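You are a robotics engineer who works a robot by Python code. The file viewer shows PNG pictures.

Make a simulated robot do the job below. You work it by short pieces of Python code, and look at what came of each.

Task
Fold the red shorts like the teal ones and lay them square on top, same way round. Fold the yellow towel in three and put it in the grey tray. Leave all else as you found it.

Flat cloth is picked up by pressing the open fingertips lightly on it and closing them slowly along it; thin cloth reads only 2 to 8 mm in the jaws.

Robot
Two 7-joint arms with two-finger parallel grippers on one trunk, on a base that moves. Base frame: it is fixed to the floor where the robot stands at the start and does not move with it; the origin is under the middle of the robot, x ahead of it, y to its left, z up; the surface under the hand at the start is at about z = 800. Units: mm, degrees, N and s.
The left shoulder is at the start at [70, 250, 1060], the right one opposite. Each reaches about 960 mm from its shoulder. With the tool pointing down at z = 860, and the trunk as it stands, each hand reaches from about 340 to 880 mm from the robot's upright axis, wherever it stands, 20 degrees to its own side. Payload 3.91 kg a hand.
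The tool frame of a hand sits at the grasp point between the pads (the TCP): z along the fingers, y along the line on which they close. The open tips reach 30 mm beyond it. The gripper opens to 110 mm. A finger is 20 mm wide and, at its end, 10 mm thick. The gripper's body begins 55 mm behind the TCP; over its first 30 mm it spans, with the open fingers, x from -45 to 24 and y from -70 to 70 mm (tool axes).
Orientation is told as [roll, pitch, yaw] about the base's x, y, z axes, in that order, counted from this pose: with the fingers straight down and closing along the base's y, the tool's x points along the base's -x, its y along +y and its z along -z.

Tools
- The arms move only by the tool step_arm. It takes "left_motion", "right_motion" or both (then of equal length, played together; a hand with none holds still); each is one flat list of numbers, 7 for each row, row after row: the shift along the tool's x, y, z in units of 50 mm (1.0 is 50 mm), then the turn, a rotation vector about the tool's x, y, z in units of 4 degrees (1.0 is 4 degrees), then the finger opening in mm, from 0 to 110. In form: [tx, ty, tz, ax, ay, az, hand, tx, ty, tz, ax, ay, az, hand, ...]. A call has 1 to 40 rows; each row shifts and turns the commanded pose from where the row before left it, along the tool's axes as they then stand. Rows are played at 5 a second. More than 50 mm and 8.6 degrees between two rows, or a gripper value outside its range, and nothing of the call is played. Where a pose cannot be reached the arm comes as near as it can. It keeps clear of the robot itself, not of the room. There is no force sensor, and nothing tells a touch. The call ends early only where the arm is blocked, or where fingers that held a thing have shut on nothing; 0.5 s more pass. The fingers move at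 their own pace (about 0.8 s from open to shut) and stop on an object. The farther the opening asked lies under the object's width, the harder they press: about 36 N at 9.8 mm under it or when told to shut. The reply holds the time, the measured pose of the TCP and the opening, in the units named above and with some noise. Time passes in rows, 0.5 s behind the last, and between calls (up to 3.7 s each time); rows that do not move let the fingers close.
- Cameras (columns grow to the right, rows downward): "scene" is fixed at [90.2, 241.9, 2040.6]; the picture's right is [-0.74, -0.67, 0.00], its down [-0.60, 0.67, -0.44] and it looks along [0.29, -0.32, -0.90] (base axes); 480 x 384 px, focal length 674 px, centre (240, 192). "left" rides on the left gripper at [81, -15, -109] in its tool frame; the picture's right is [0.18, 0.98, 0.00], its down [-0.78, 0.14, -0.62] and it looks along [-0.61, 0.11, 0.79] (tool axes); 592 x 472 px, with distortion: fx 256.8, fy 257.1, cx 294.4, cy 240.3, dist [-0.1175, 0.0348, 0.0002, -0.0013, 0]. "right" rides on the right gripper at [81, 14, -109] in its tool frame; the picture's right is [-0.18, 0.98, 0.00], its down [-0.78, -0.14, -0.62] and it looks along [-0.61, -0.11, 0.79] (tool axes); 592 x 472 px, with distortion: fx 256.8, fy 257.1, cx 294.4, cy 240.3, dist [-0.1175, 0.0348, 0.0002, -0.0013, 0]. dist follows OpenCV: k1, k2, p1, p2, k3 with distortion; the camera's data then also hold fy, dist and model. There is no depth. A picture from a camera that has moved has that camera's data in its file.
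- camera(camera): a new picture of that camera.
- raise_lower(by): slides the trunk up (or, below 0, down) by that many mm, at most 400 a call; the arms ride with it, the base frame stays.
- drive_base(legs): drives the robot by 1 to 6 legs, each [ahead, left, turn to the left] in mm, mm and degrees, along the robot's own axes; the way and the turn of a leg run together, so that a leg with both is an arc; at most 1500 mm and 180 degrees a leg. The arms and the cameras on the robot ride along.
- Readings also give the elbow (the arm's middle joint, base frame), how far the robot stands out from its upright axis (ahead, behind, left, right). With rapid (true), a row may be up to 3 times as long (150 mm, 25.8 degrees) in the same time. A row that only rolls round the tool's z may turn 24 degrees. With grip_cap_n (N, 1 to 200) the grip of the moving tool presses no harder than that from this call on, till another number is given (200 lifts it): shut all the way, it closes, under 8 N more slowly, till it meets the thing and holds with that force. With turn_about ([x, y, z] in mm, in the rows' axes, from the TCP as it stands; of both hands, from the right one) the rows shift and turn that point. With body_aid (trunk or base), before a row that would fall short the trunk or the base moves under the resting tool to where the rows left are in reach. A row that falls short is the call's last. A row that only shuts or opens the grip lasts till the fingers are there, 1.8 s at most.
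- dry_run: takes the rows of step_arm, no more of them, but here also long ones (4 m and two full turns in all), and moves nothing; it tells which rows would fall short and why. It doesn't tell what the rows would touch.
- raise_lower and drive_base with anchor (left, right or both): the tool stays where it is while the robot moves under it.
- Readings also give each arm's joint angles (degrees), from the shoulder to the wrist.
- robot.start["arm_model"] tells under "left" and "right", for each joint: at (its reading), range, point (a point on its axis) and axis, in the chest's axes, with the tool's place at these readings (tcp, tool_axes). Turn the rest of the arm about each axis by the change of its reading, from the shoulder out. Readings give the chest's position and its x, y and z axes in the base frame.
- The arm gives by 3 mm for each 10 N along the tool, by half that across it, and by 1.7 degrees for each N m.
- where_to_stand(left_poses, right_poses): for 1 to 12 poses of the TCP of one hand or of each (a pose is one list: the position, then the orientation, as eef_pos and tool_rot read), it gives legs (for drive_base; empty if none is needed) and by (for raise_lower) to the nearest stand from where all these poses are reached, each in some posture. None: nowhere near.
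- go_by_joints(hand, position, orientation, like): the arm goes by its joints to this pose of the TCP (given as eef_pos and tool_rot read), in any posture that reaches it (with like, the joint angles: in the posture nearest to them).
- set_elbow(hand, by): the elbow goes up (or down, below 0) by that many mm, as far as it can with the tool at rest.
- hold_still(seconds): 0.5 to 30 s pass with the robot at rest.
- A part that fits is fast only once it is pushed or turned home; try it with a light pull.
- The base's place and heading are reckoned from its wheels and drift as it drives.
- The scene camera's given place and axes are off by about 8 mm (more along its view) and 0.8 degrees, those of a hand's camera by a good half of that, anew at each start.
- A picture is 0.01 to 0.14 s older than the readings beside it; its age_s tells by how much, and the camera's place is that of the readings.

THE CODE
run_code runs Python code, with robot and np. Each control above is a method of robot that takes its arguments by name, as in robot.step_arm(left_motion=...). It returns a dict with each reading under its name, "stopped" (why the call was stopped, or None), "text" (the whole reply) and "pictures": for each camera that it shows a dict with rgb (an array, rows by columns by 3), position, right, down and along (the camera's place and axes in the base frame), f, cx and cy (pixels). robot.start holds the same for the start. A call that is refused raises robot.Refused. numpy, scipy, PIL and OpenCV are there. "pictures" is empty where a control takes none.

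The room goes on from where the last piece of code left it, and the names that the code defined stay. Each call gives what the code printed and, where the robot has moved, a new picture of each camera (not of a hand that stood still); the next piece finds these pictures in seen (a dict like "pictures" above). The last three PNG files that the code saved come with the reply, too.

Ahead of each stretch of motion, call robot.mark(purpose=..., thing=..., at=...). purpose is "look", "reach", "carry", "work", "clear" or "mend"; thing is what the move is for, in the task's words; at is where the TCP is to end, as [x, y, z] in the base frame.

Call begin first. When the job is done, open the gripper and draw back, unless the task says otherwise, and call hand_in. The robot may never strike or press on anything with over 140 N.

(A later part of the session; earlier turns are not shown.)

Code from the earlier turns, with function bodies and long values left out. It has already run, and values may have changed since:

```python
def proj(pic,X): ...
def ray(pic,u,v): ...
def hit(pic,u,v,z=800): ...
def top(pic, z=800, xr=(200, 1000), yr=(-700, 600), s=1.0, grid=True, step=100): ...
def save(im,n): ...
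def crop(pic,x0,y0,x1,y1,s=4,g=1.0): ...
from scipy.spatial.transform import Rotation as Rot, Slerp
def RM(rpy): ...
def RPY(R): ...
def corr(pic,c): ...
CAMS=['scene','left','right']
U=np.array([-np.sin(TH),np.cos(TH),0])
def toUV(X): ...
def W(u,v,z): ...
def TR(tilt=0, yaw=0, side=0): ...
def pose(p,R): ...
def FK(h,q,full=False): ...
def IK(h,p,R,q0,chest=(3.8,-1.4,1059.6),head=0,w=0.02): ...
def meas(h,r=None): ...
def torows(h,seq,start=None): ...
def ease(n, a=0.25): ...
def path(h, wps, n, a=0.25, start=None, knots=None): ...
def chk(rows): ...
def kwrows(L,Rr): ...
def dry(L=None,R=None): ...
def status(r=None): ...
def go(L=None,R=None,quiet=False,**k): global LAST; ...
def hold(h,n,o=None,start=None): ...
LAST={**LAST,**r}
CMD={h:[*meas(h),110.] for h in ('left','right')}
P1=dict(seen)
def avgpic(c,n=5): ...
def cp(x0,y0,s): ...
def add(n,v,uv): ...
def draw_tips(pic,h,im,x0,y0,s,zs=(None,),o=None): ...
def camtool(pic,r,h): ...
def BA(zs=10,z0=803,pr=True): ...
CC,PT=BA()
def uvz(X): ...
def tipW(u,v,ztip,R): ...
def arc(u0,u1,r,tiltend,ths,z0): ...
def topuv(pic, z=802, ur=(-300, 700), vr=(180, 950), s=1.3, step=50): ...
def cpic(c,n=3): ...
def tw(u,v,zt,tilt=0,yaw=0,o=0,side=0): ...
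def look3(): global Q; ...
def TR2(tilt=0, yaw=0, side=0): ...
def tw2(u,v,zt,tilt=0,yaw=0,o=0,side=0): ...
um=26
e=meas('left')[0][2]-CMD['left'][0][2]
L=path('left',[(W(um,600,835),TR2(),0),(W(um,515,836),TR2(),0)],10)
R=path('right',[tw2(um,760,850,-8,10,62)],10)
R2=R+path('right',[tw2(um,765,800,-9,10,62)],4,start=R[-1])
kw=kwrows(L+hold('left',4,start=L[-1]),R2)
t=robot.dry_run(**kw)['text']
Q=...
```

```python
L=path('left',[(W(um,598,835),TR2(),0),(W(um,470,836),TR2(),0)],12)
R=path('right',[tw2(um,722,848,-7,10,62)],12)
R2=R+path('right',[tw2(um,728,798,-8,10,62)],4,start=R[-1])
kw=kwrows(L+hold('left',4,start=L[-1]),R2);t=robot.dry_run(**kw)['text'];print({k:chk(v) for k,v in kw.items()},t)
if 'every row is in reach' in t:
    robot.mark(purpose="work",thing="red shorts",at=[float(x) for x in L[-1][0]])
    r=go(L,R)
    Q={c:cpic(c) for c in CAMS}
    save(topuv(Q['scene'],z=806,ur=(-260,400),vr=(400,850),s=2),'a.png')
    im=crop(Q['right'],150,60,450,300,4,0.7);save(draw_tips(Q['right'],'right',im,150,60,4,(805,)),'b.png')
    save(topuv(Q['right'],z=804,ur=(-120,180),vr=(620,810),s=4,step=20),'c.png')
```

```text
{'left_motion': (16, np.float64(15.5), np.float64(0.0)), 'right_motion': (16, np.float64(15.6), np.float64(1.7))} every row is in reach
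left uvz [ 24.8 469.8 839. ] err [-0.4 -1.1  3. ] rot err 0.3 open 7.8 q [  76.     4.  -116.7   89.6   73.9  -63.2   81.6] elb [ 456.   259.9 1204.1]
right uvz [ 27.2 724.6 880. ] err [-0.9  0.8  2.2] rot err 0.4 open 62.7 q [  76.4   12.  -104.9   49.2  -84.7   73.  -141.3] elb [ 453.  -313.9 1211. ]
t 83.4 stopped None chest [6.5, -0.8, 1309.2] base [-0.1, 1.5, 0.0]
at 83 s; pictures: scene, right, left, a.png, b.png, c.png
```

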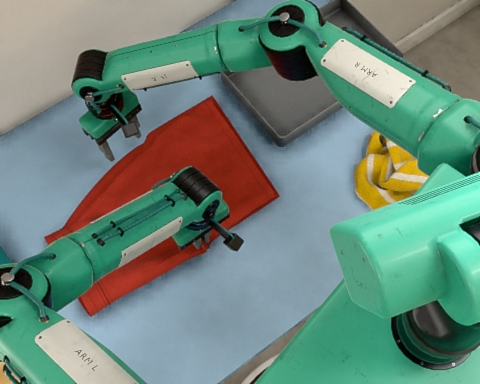

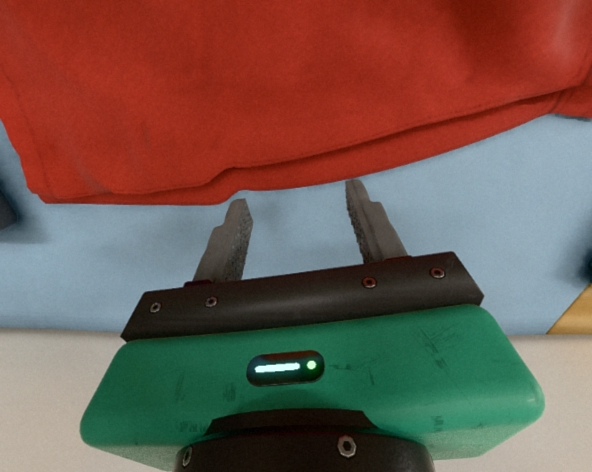

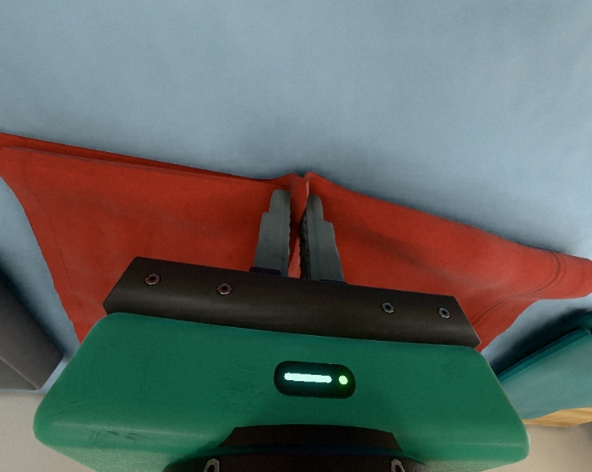

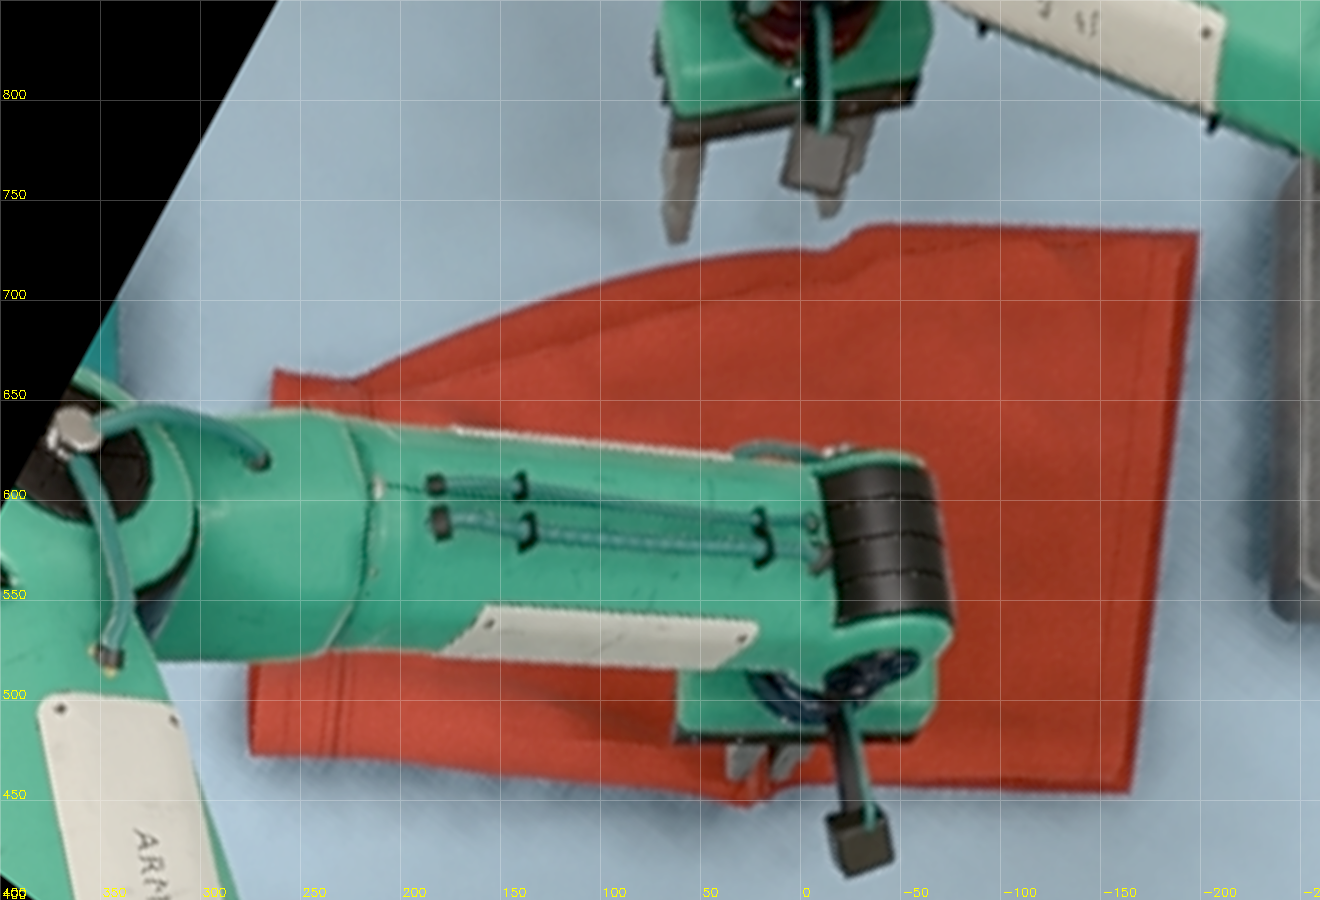

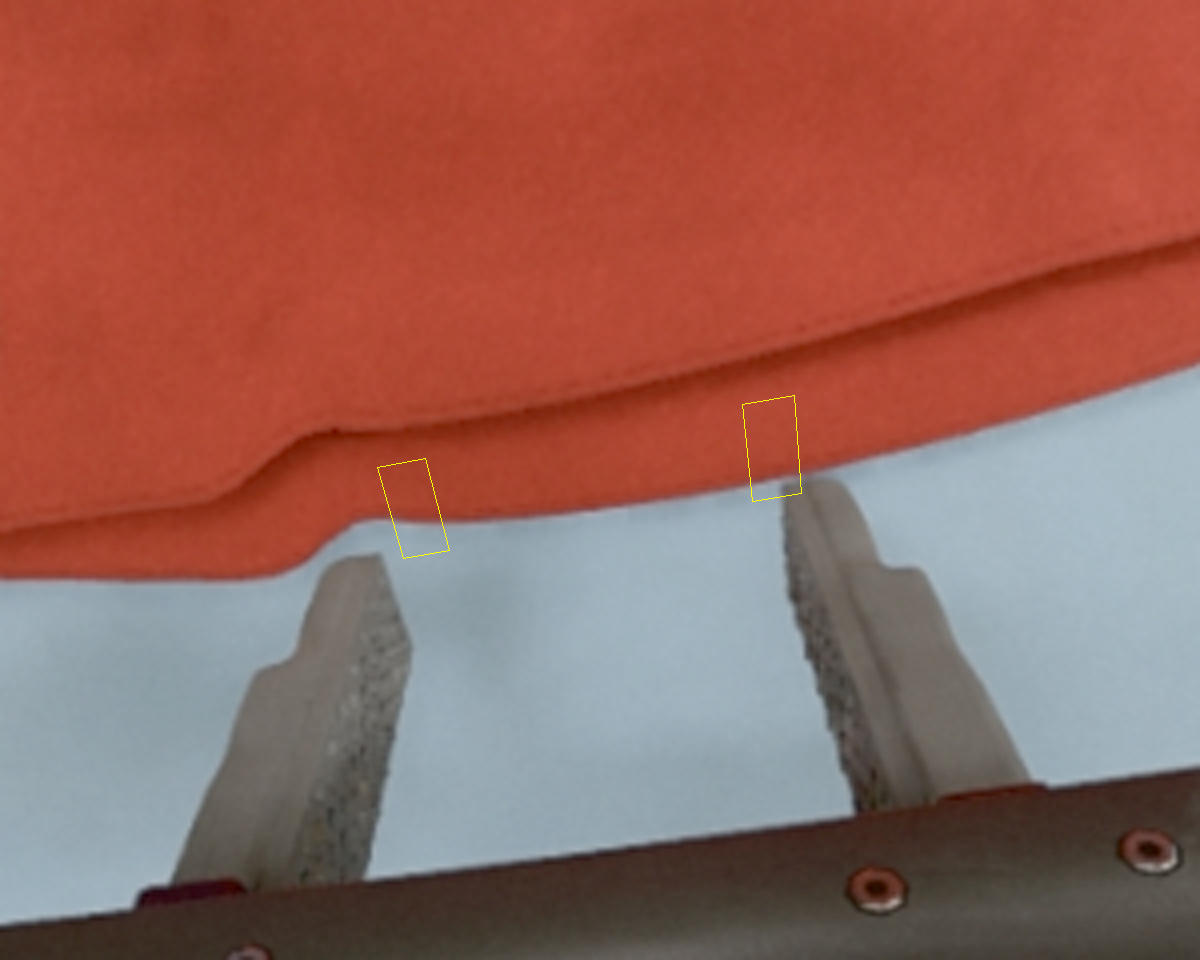

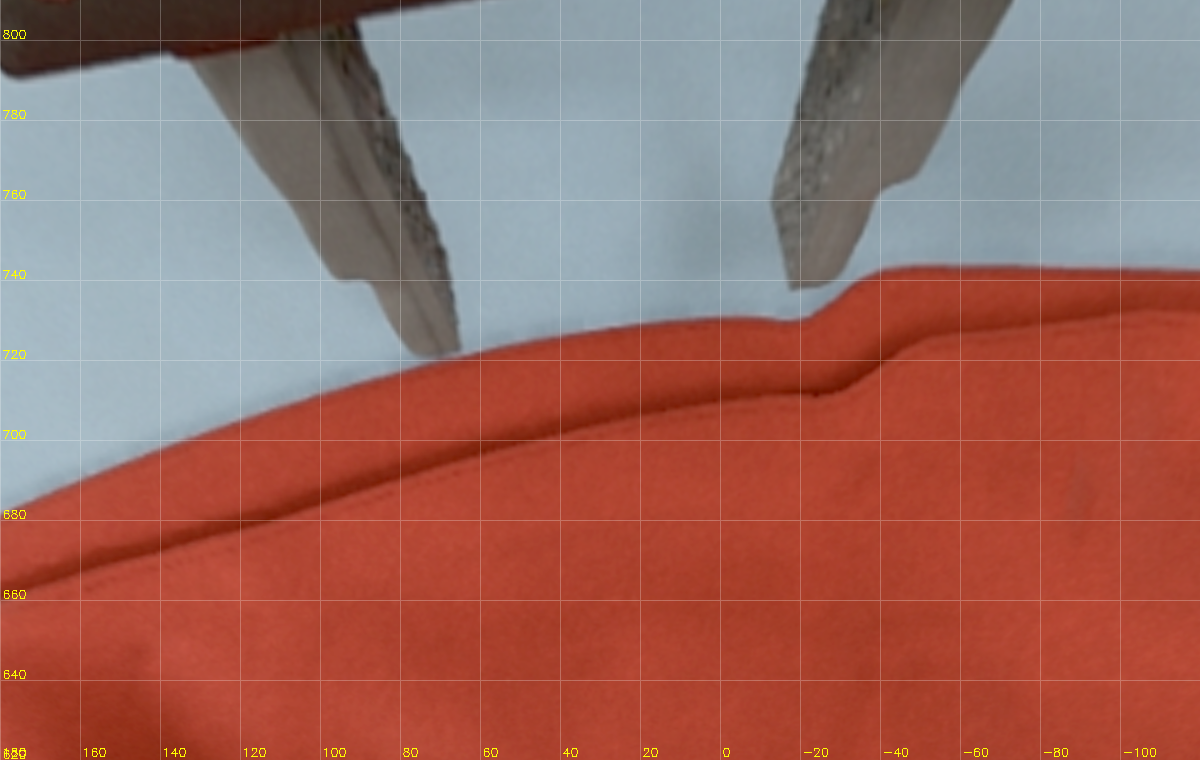

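```python
status()
R=path('right',[tw2(5,709,812,-8,9,62),tw2(5,709,798.5,-8,9,62)],7,knots=[0,.6,1])
robot.mark(purpose="reach",thing="red shorts",at=[float(x) for x in R[-1][0]])
r=go(R=R)
Q['right']=cpic('right',2)
save(crop(Q['right'],170,110,430,290,4,0.7),'b.png')
```

```text
left uvz [ 24.8 469.8 839. ] err [-0.4 -1.1  3. ] rot err 0.3 open 7.8 q [  76.     4.  -116.7   89.6   73.9  -63.2   81.6] elb [ 456.   259.9 1204.1]
right uvz [ 27.2 724.6 880. ] err [-0.9  0.8  2.2] rot err 0.4 open 62.7 q [  76.4   12.  -104.9   49.2  -84.7   73.  -141.3] elb [ 453.  -313.9 1211. ]
t 83.4 stopped None chest [6.5, -0.8, 1309.2] base [-0.1, 1.5, 0.0]
left uvz [ 24.8 469.3 839.2] err [-0.9 -1.   3.2] rot err 0.2 open 7.8 q [  75.9    4.  -116.7   89.5   74.   -63.1   81.4] elb [ 456.   259.9 1204.1]
right uvz [  5.9 713.  835.2] err [-0.1  0.3  7. ] rot err 0.4 open 61.6 q [  72.5   12.5 -105.4   47.1  -85.1   70.9 -142.6] elb [ 444.8 -318.  1185.9]
t 85.2 stopped None chest [4.1, -0.6, 1309.2] base [-0.1, 1.5, 0.0]
at 85 s; pictures: scene, right, b.png
```

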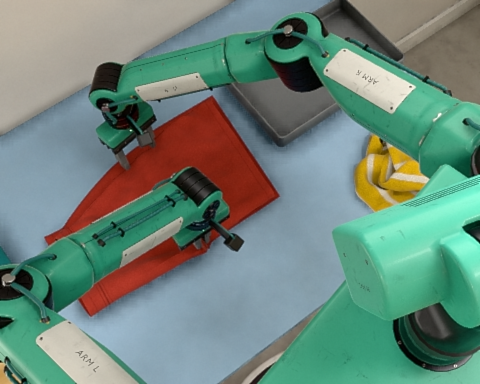

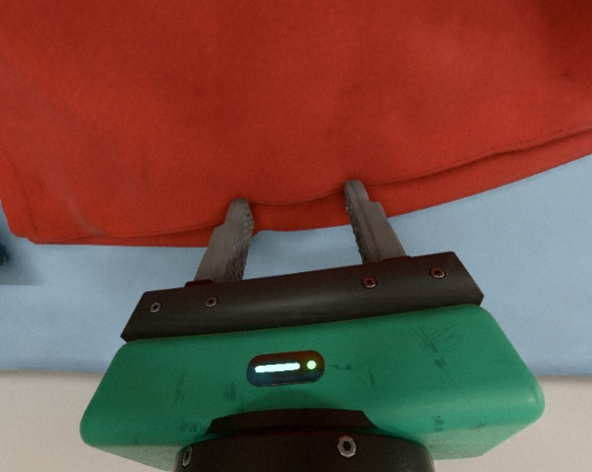

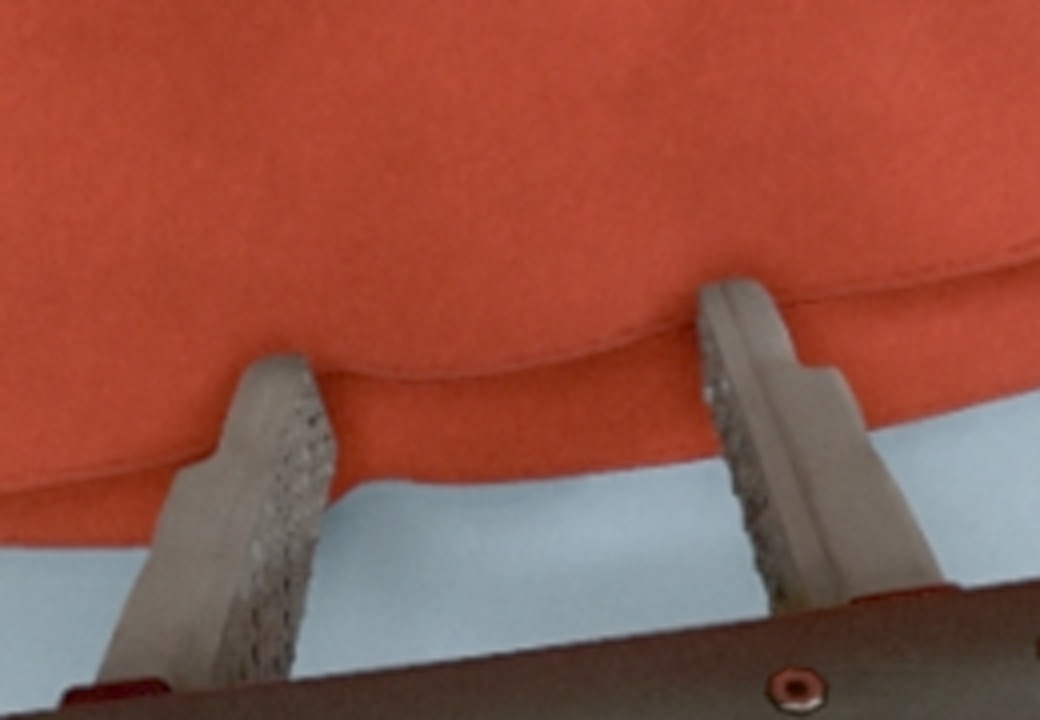

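```python
R=hold('right',11,0)
r=go(R=R)
Q['right']=cpic('right',2)
save(crop(Q['right'],170,110,430,290,4,0.7),'b.png')
save(crop(cpic('scene'),40,70,300,330,4,0.7),'a.png')
```

```text
left uvz [ 24.9 469.3 839.3] err [-0.9 -0.9  3.3] rot err 0.2 open 7.8 q [  75.8    4.  -116.7   89.3   74.   -63.1   81.4] elb [ 456.   259.9 1204.1]
right uvz [  6.  713.2 835.3] err [0.1 0.3 7.1] rot err 0.1 open 6.2 q [  72.9   12.3 -106.8   46.8  -83.5   70.1 -143. ] elb [ 445.9 -317.2 1189. ]
t 89.2 stopped None chest [4.4, -0.2, 1310.5] base [-0.1, 1.5, 0.0]
at 89 s; pictures: scene, right, b.png, a.png
```

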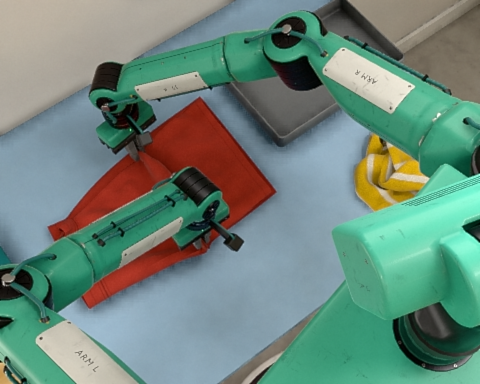

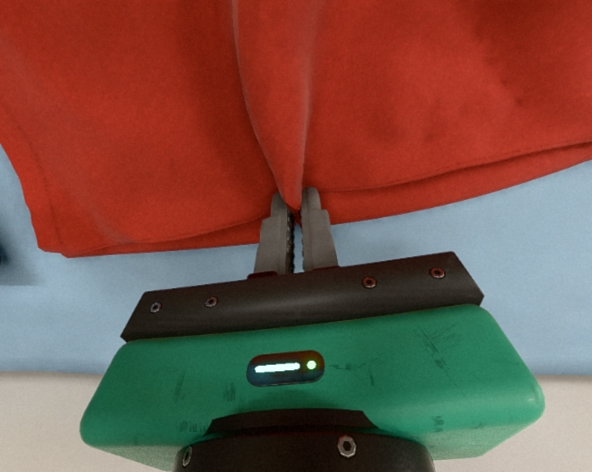

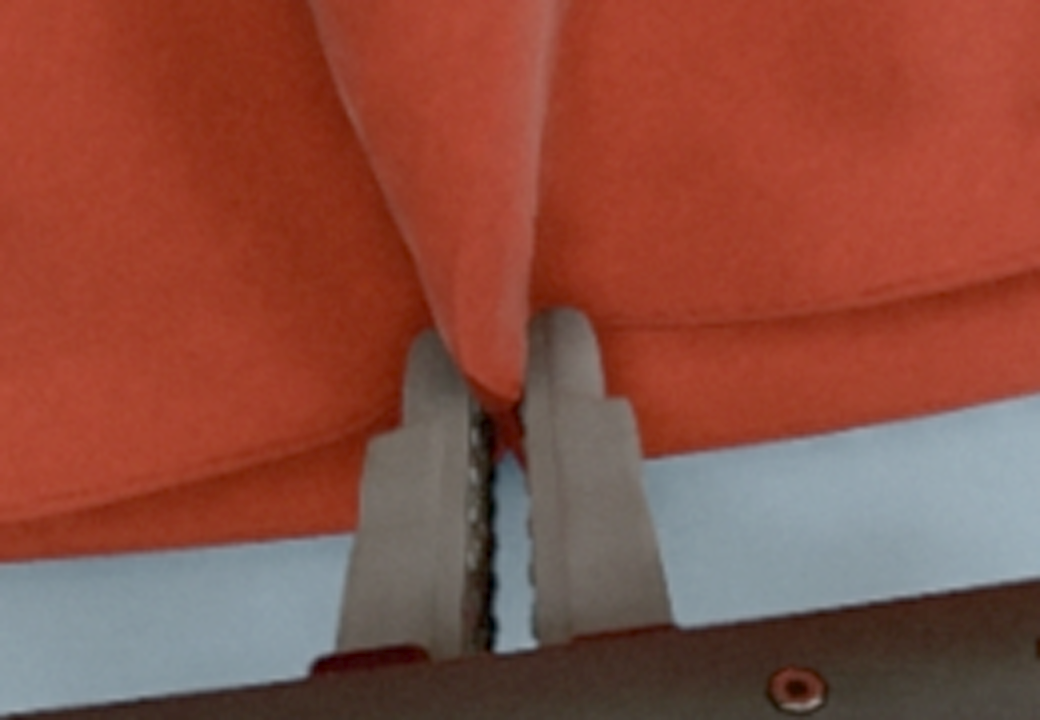

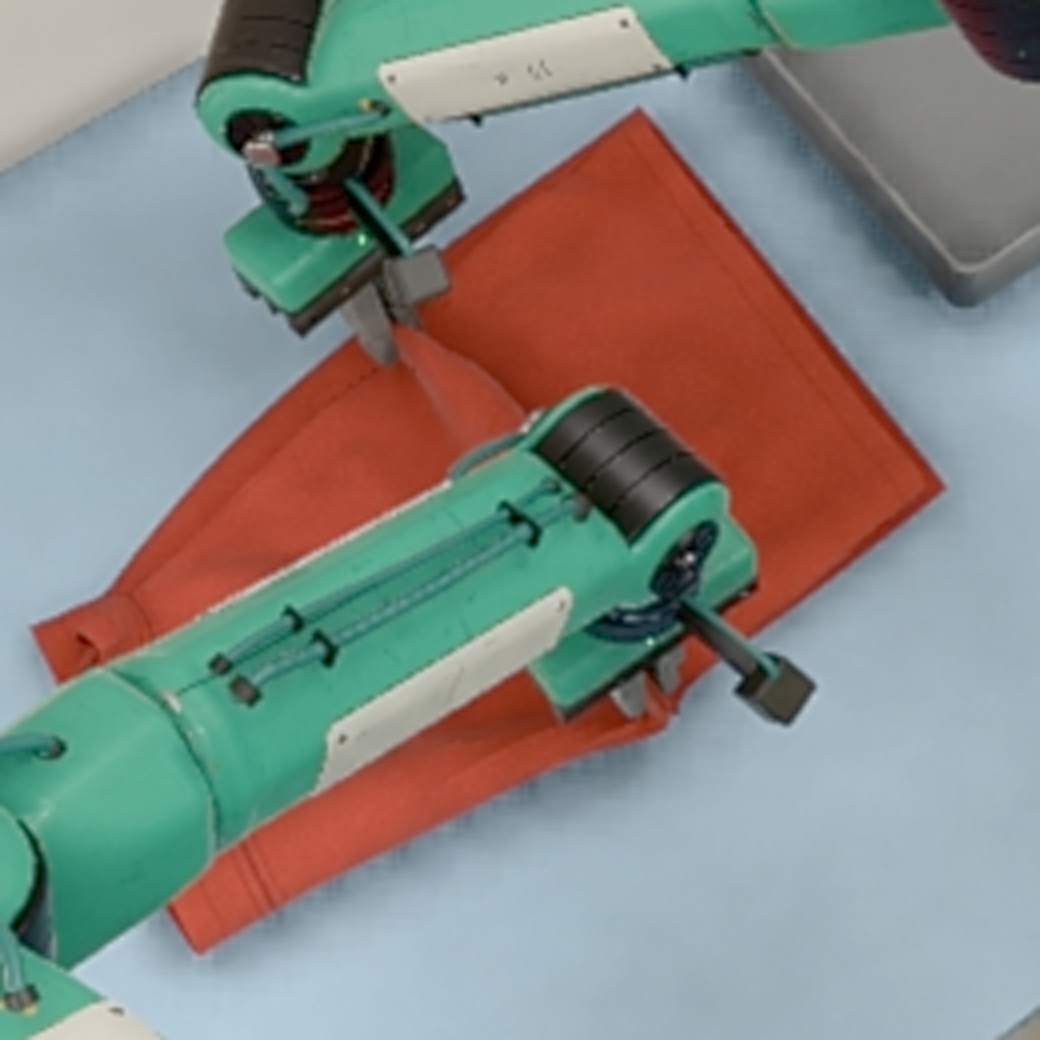

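```python
L=path('left',[tw2(24,472,930,0,0)],9,a=0.3)
R=path('right',[tw2(14,710,930,-3,4)],9,a=0.3)
robot.mark(purpose="work",thing="red shorts",at=[float(x) for x in tw2(22,712,1120)[0]])
r=go(L,R)
save(crop(cpic('scene'),20,60,320,340,4,0.7),'a.png')
```

```text
left uvz [ 23.4 471.6 961.8] err [-0.6 -0.5  1.8] rot err 0.1 open 7.8 q [  86.4    7.  -109.7   99.6   82.4  -70.9   83.3] elb [ 468.   279.9 1277.9]
right uvz [ 13.6 711.  962.3] err [-0.6 -0.4  2.3] rot err 0.3 open 6.0 q [  84.8   20.1 -105.8   66.7  -85.    73.8 -126.7] elb [ 449.9 -370.1 1270. ]
t 91.9 stopped None chest [6.3, -0.9, 1309.3] base [-0.1, 1.5, 0.0]
at 92 s; pictures: scene, right, left, a.png
```

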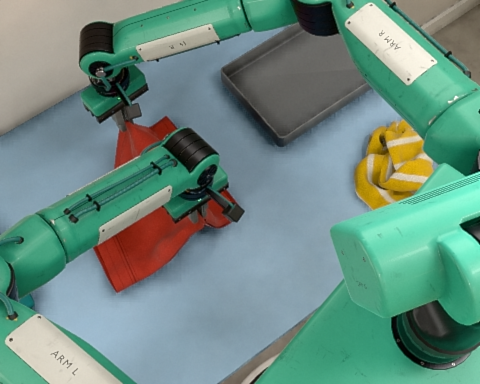

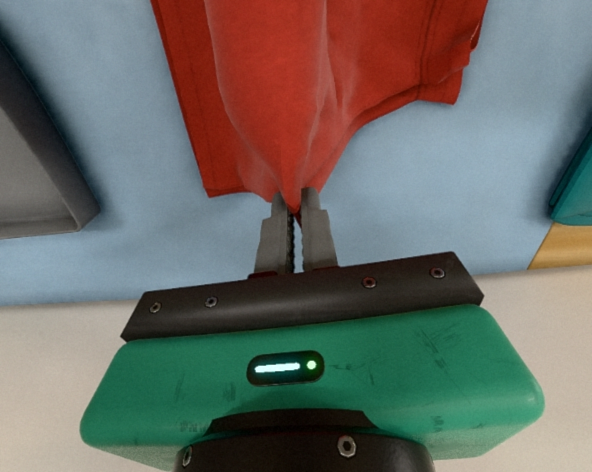

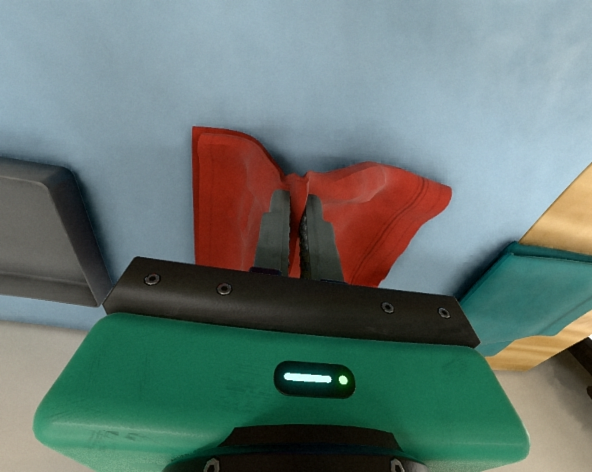

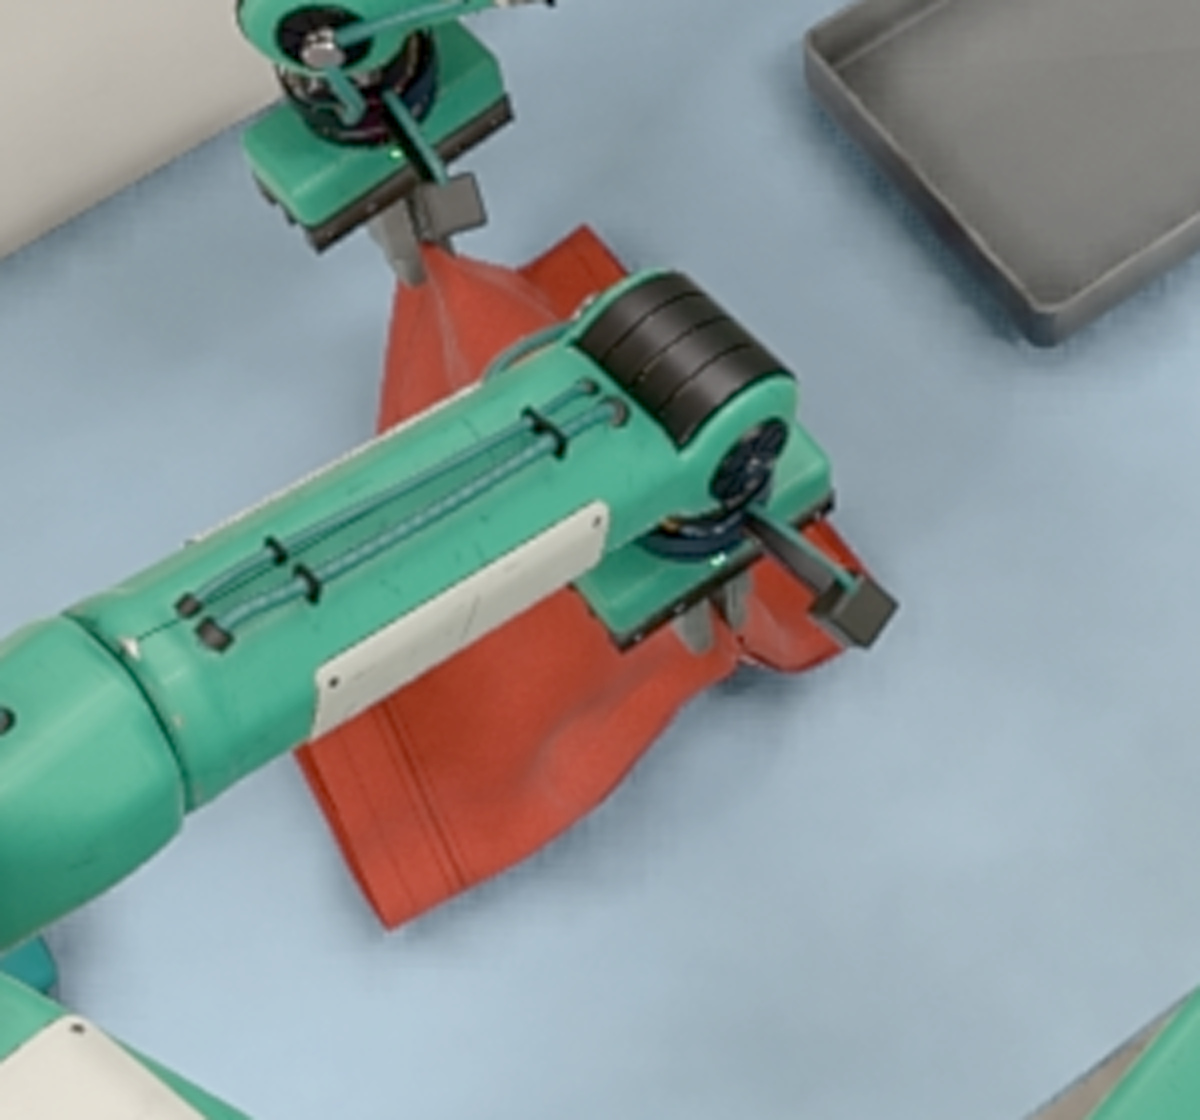

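```python
def laypath(d,smax=48,tr=6,start=None):
    S0=start or {h:tuple(CMD[h]) for h in ('left','right')}
    def both(wps,n,S,**k):
        l=path('left',[tw2(u-d,556,z,0,0,0,s) for u,z,s in wps],n,start=S['left'],**k)
        r_=path('right',[tw2(u-d,795,z,tr*(z-845)/280,0,0,s) for u,z,s in wps],n,start=S['right'],**k)
        return l,r_
    l1,r1=both([(630,1125,12)],12,S0)
    l2,r2=both([(615,1030,15),(505,975,28),(420,895,42),(362,848,smax)],24,{'left':l1[-1],'right':r1[-1]})
    return l1+l2,r1+r2
for d in (300,350,400):
    for smax in (45,55):
        L,R=laypath(d,smax,10)
        print(d,smax,robot.dry_run(**kwrows(L,R))['text'])
# what stands to the left of the robot (from the earlier hand pictures)
lp=corr(P1['left'],CC['left'])
for nm,uv,z in [('table left near',(571,77),799),('table left far',(424,245),799),('black rod',(556,162),0),('panel corner',(456,209),0)]:
    print(nm,uvz(hit(lp,*uv,z=z)))
```

```text
300 45 right hand would fall short: row 9, 10, 11, 12 (row 9: joint 2, 4 at its end (1 is at the shoulder); short by 21.0 mm and 1.0 degrees; another posture of the arm reaches the last pose; with body_aid the robot looks for a place from which the rows are in reach)
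300 55 left hand would fall short: row 35 (row 35: the arm would meet the robot's body; short by 5.0 mm and 1.0 degrees; the last pose is in reach with the trunk moved by -50.0 mm; with body_aid the robot looks for a place from which the rows are in reach)
right hand would fall short: row 9, 10, 11, 12, 34, 35, 36 (row 9: joint 2, 4 at its end (1 is at the shoulder); short by 21.0 mm and 1.0 degrees; another posture of the arm reaches the last pose; with body_aid the robot looks for a place from which the rows are in reach)
350 45 left hand would fall short: row 34, 35, 36 (row 34: the arm would meet the robot's body; short by 7.0 mm and 0.0 degrees; the last pose is in reach with the trunk moved by -50.0 mm; with body_aid the robot looks for a place from which the rows are in reach)
right hand would fall short: row 10, 11, 12 (row 10: joint 2, 4 at its end (1 is at the shoulder); short by 7.0 mm and 0.0 degrees; another posture of the arm reaches the last pose; with body_aid the robot looks for a place from which the rows are in reach)
350 55 left hand would fall short: row 33, 34, 35, 36 (row 33: the arm would meet the robot's body; short by 16.0 mm and 3.0 degrees; no clear posture reaches the last pose from here; it does with the base 0.0 mm ahead and -100.0 to the left; it does with the tool turned by [-12.0, -4.0, -9.0] degrees about the base axes; with body_aid the robot looks for a place from which the rows are in reach)
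right hand would fall short: row 10, 11, 12, 33, 34, 35, 36 (row 10: joint 2, 4 at its end (1 is at the shoulder); short by 7.0 mm and 0.0 degrees; another posture of the arm reaches the last pose; with body_aid the robot looks for a place from which the rows are in reach)
400 45 left hand would fall short: row 32, 33, 34, 35, 36 (row 32: the arm would meet the robot's body; short by 18.0 mm and 1.0 degrees; no clear posture reaches the last pose from here; it does with the base 0.0 mm ahead and -100.0 to the left; it does with the tool turned by [-29.0, 6.0, 0.0] degrees about the base axes; with body_aid the robot looks for a place from which the rows are in reach)
right hand would fall short: row 35 (row 35: joint 7 at its end (1 is at the shoulder); short by 5.0 mm and 0.0 degrees; another posture of the arm reaches the last pose; with body_aid the robot looks for a place from which the rows are in reach)
400 55 left hand would fall short: row 31, 32, 33, 34, 35, 36 (row 31: the arm would meet the robot's body; short by 11.0 mm and 2.0 degrees; no clear posture reaches the last pose from here; it does with the base 0.0 mm ahead and -100.0 to the left and the trunk moved by -150.0; it does with the tool turned by [-23.0, -8.0, -17.0] degrees about the base axes; with body_aid the robot looks for a place from which the rows are in reach)
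right hand would fall short: row 33, 34, 35, 36 (row 33: joint 7 at its end (1 is at the shoulder); short by 15.0 mm and 3.0 degrees; another posture of the arm reaches the last pose; with body_aid the robot looks for a place from which the rows are in reach)
table left near [759.5 352.7 799. ]
table left far [753.9 863.3 799. ]
black rod [1870.8  403.4    0. ]
panel corner [1502.   922.5    0. ]
at 92 s; pictures: scene
```

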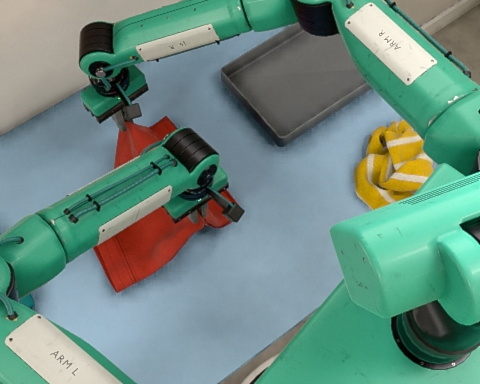

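```python
def laypath(d,sl=45,sr=48,tr=14,tl=8,start=None,du=0,dv=0):
    S0=start or {h:tuple(CMD[h]) for h in ('left','right')}
    def both(wps,n,S,**k):
        l=path('left',[tw2(u-d+du,556+dv,z,tl*f,0,0,15+(sl-15)*f) for u,z,f in wps],n,start=S['left'],**k)
        r_=path('right',[tw2(u-d+du,795+dv,z,tr*(1-f)+3*f,0,0,18+(sr-18)*f) for u,z,f in wps],n,start=S['right'],**k)
        return l,r_
    l1,r1=both([(620,1125,0)],12,S0)
    l2,r2=both([(610,1030,.05),(505,975,.4),(420,895,.8),(362,848,1)],24,{'left':l1[-1],'right':r1[-1]})
    return l1+l2,r1+r2
for d,sl,sr,tr,tl in [(320,45,48,14,0),(320,45,48,14,10),(300,48,50,16,10),(340,42,48,12,10),(320,50,48,14,15)]:
    L,R=laypath(d,sl,sr,tr,tl)
    print((d,sl,sr,tr,tl),robot.dry_run(**kwrows(L,R))['text'])
```

```text
(320, 45, 48, 14, 0) right hand would fall short: row 11, 12, 36 (row 11: joint 2, 4 at its end (1 is at the shoulder); short by 4.0 mm and 0.0 degrees; another posture of the arm reaches the last pose; with body_aid the robot looks for a place from which the rows are in reach)
(320, 45, 48, 14, 10) right hand would fall short: row 11, 12, 36 (row 11: joint 2, 4 at its end (1 is at the shoulder); short by 4.0 mm and 0.0 degrees; another posture of the arm reaches the last pose; with body_aid the robot looks for a place from which the rows are in reach)
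(300, 48, 50, 16, 10) right hand would fall short: row 11, 12, 35 (row 11: joint 2 at its end (1 is at the shoulder); short by 17.0 mm and 1.0 degrees; another posture of the arm reaches the last pose; with body_aid the robot looks for a place from which the rows are in reach)
(340, 42, 48, 12, 10) right hand would fall short: row 35 (row 35: joint 7 at its end (1 is at the shoulder); short by 8.0 mm and 1.0 degrees; another posture of the arm reaches the last pose; with body_aid the robot looks for a place from which the rows are in reach)
(320, 50, 48, 14, 15) right hand would fall short: row 11, 12, 36 (row 11: joint 2, 4 at its end (1 is at the shoulder); short by 4.0 mm and 0.0 degrees; another posture of the arm reaches the last pose; with body_aid the robot looks for a place from which the rows are in reach)
at 92 s; pictures: scene
```

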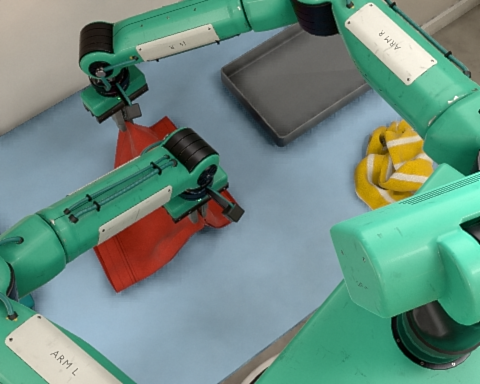

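```python
def laypath(d,sl=45,sr=48,tr=14,tl=8,te=3,yr=0,start=None,du=0,dv=0):
    S0=start or {h:tuple(CMD[h]) for h in ('left','right')}
    def both(wps,n,S,**k):
        l=path('left',[tw2(u-d+du,556+dv,z,tl*f,0,0,15+(sl-15)*f) for u,z,f in wps],n,start=S['left'],**k)
        r_=path('right',[tw2(u-d+du,795+dv,z,tr*(1-f)+te*f,yr*f,0,18+(sr-18)*f) for u,z,f in wps],n,start=S['right'],**k)
        return l,r_
    l1,r1=both([(620,1125,0)],12,S0)
    l2,r2=both([(610,1030,.05),(505,975,.4),(420,895,.8),(362,848,1)],24,{'left':l1[-1],'right':r1[-1]})
    return l1+l2,r1+r2
for a_ in [(345,42,42,13,8,3,0),(345,45,45,13,10,10,0),(345,45,48,13,10,10,-8),(360,42,45,13,10,10,-5)]:
    L,R=laypath(*a_)
    # add the drawing back
    for S_ in (L,R):
        p,Rm,o=S_[-1];S_+= [(p-Rm[:,2]*25*(i+1),Rm,o) for i in range(2)]
    print(a_,robot.dry_run(**kwrows(L,R))['text'])
```

```text
(345, 42, 42, 13, 8, 3, 0) left hand would fall short: row 38 (row 38: the arm would meet the robot's body; short by 11.0 mm and 0.0 degrees; the last pose is in reach with the trunk moved by -50.0 mm; with body_aid the robot looks for a place from which the rows are in reach)
(345, 45, 45, 13, 10, 10, 0) left hand would fall short: row 37, 38 (row 37: the arm would meet the robot's body; short by 16.0 mm and 0.0 degrees; the last pose is in reach with the trunk moved by -100.0 mm; with body_aid the robot looks for a place from which the rows are in reach)
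(345, 45, 48, 13, 10, 10, -8) left hand would fall short: row 37, 38 (row 37: the arm would meet the robot's body; short by 16.0 mm and 0.0 degrees; the last pose is in reach with the trunk moved by -100.0 mm; with body_aid the robot looks for a place from which the rows are in reach)
(360, 42, 45, 13, 10, 10, -5) left hand would fall short: row 36, 38 (row 36: the arm would meet the robot's body; short by 5.0 mm and 0.0 degrees; the last pose is in reach with the trunk moved by -100.0 mm; with body_aid the robot looks for a place from which the rows are in reach)
at 92 s; pictures: scene
```

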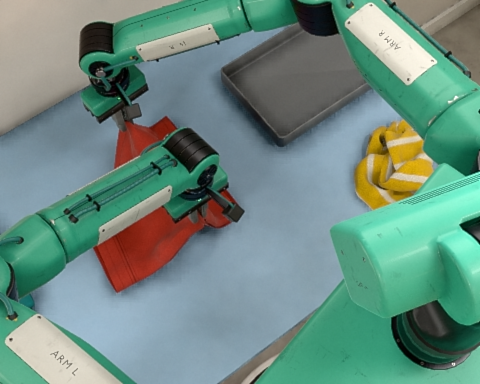

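```python
D=345
L=path('left',[tw2(26,480,1080,0,0,0,2),tw2(120,520,1128,0,0,0,8),tw2(620-D,556,1130,0,0,0,15)],22,a=0.25)
R=path('right',[tw2(22,719,1080,2,2,0,2),tw2(120,759,1128,7,0,0,10),tw2(620-D,795,1130,13,0,0,18)],22,a=0.25)
kw=kwrows(L,R);t=robot.dry_run(**kw)['text'];print({k:chk(v) for k,v in kw.items()},t)
if 'every row is in reach' in t:
    robot.mark(purpose="carry",thing="red shorts",at=[float(x) for x in tw2(362,556,848,8,0,0,42)[0]])
    r=go(L,R)
    save(crop(cpic('scene'),0,0,300,384,3,0.7),'a.png')
```

```text
{'left_motion': (22, np.float64(29.0), np.float64(1.3)), 'right_motion': (22, np.float64(28.7), np.float64(2.0))} every row is in reach
left uvz [ 267.   554.7 1161.2] err [-1.3 -0.   2.2] rot err 0.1 open 7.6 q [ 105.5   29.8 -104.8   98.8   93.6  -93.4   55.5] elb [ 415.   431.9 1400.8]
right uvz [ 268.4  789.1 1158.6] err [1.  2.5 0.8] rot err 0.4 open 6.0 q [  93.1  -13.3  -93.4   21.9  -82.    69.2 -136.1] elb [ 454.  -137.9 1329. ]
t 97.6 stopped None chest [6.9, 1.1, 1309.5] base [-0.1, 1.5, 0.0]
at 98 s; pictures: scene, right, left, a.png
```

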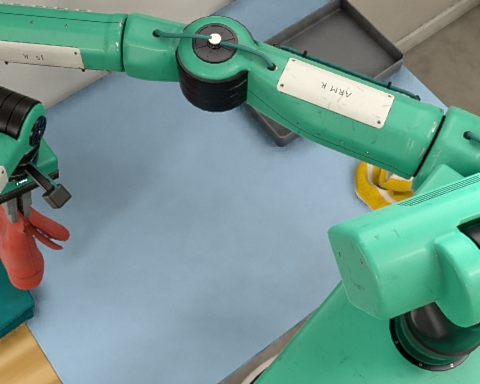

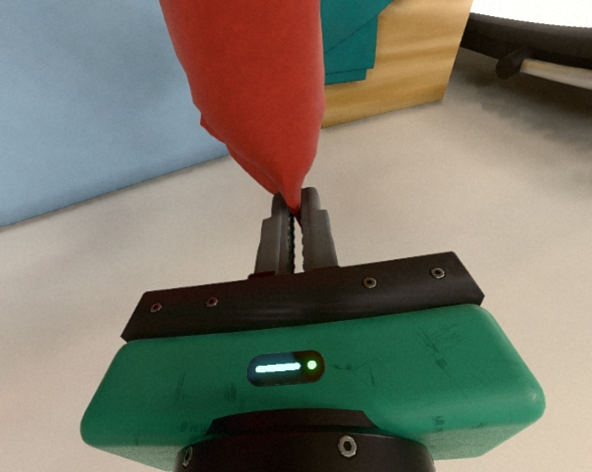

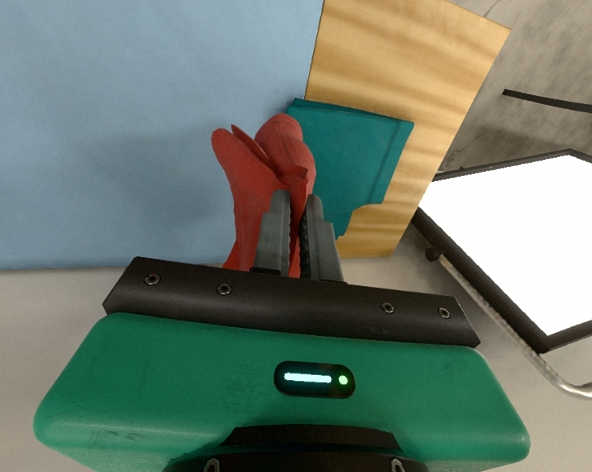

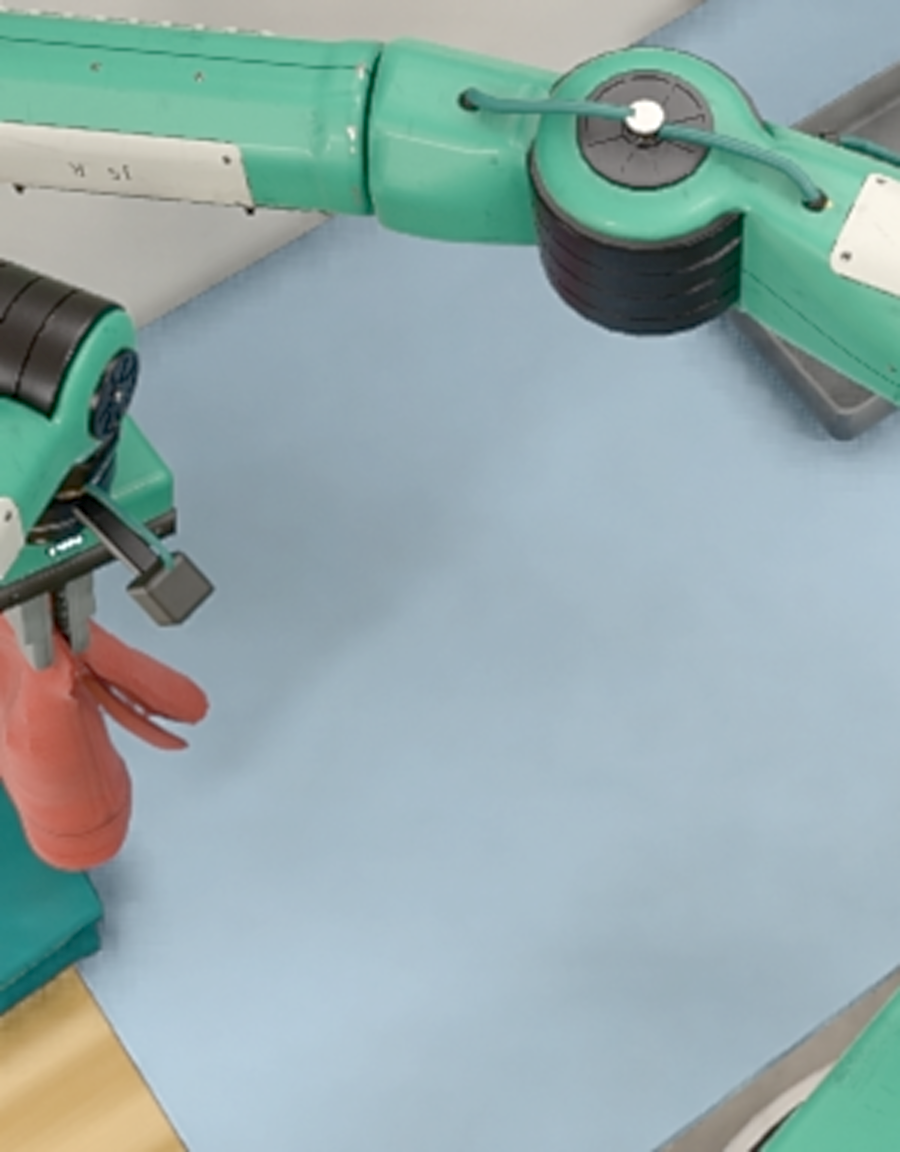

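```python
Q={c:cpic(c) for c in CAMS}
def tri(obs):
    A=np.zeros((3,3));b=np.zeros(3);rs=[]
    for pic,uv in obs:
        o,d=ray(pic,*uv);M=np.eye(3)-np.outer(d,d);A+=M;b+=M@o;rs.append((o,M))
    X=np.linalg.solve(A,b);return X,[round(float(np.linalg.norm(M@(X-o))),1) for o,M in rs]
s3=cp(0,0,3)
for nm,s_,l_ in [('top leg',(205,715),(217,129)),('low leg',(187,745),(233,124)),('waist',(85,866),(280,114))]:
    X,e=tri([(Q['scene'],s3(*s_)),(Q['left'],l_)]);print(nm,uvz(X),e)
save(crop(Q['left'],180,0,530,290,4,0.7),'b.png')
save(crop(Q['right'],140,0,490,230,4,0.7),'c.png')
QB=Q
```

```text
top leg [230.5 562.1 956.3] [0.4, 0.4]
low leg [248.6 557.3 946.3] [0.8, 0.8]
waist [331.7 563.2 857.1] [7.2, 7.2]
at 100 s; pictures: b.png, c.png
```

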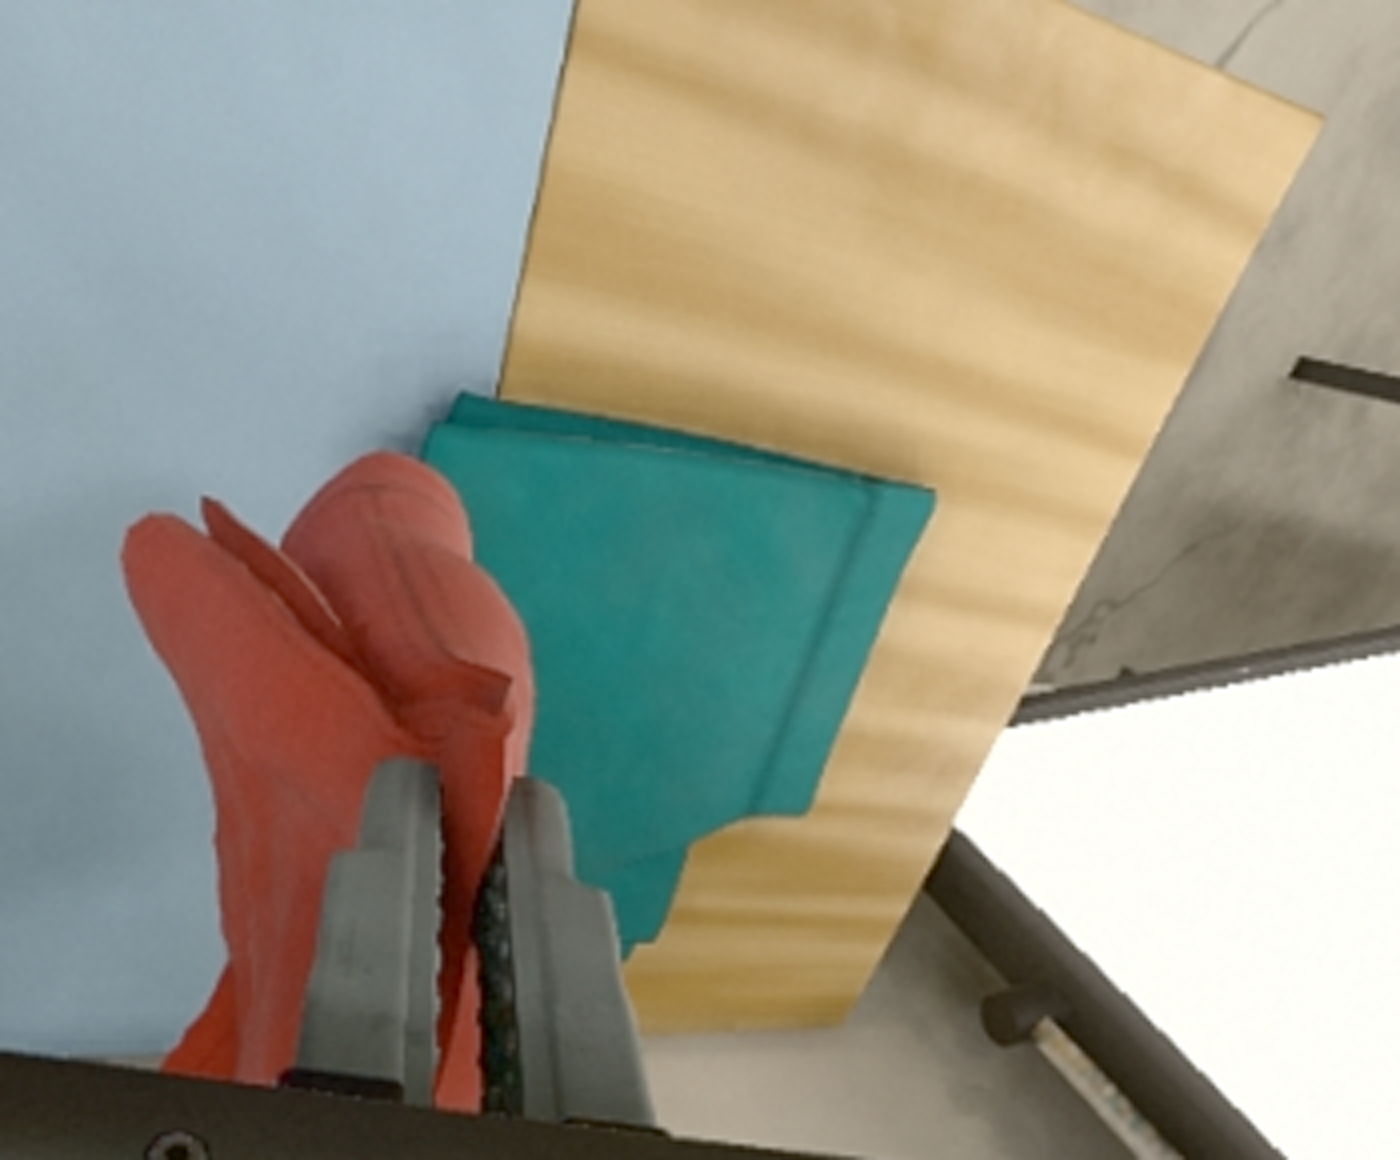

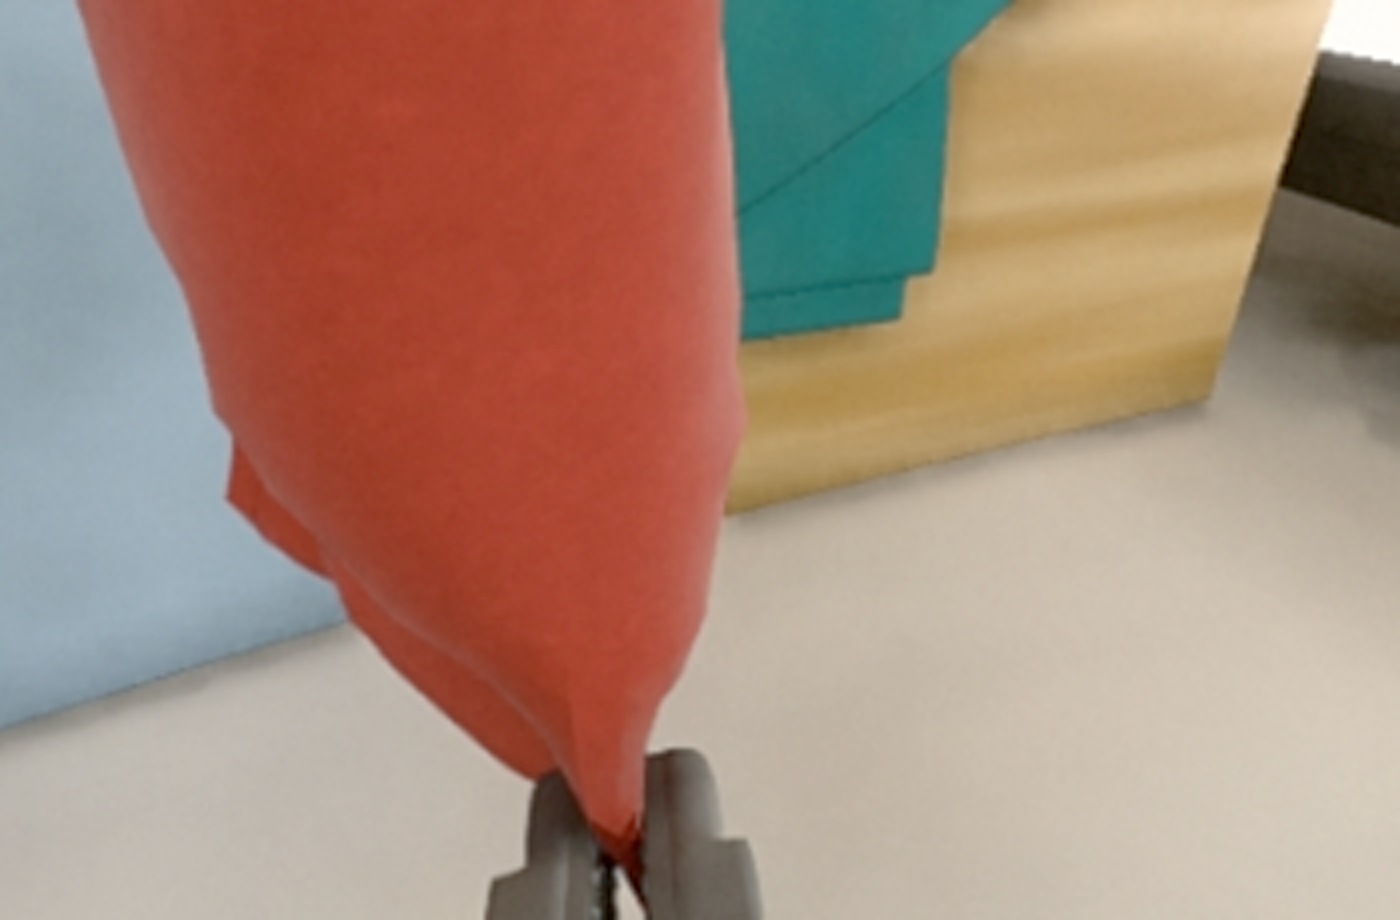

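```python
def drive(legs,**k):
    global LAST
    b0_=np.array(LAST['robot x, y, heading'],float)
    r=robot.drive_base(legs=legs,**k);LAST={**LAST,**r}
    b1_=np.array(r['robot x, y, heading'],float)
    Rz=Rot.from_euler('z',b1_[2]-b0_[2],degrees=True).as_matrix()
    for h in CMD:
        CMD[h][0]=Rz@(CMD[h][0]-np.r_[b0_[:2],0])+np.r_[b1_[:2],0];CMD[h][1]=Rz@CMD[h][1]
    if r['stopped']: print(r['text'])
    status();return r
r=drive([[float(350*U[0]),float(350*U[1]),0.]])
Q={c:cpic(c) for c in ('left','right')}
save(crop(Q['left'],60,0,410,290,4,0.7),'b.png')
save(crop(Q['right'],0,0,350,230,4,0.7),'c.png')
```

```text
left uvz [ 627.7  554.5 1160.4] err [0.5 0.2 1.4] rot err 0.3 open 7.6 q [ 105.5   29.8 -104.9   98.9   93.6  -93.4   55.6] elb [ 486.1  785.  1399.9]
right uvz [ 629.9  789.3 1158.6] err [3.1 1.8 0.8] rot err 0.6 open 6.0 q [  93.1  -13.2  -93.5   22.1  -82.1   69.2 -135.9] elb [ 525.9  214.1 1330.1]
t 102.9 stopped None chest [77.9, 354.5, 1309.8] base [69.6, 350.9, 0.4]
at 103 s; pictures: scene, right, left, b.png, c.png
```

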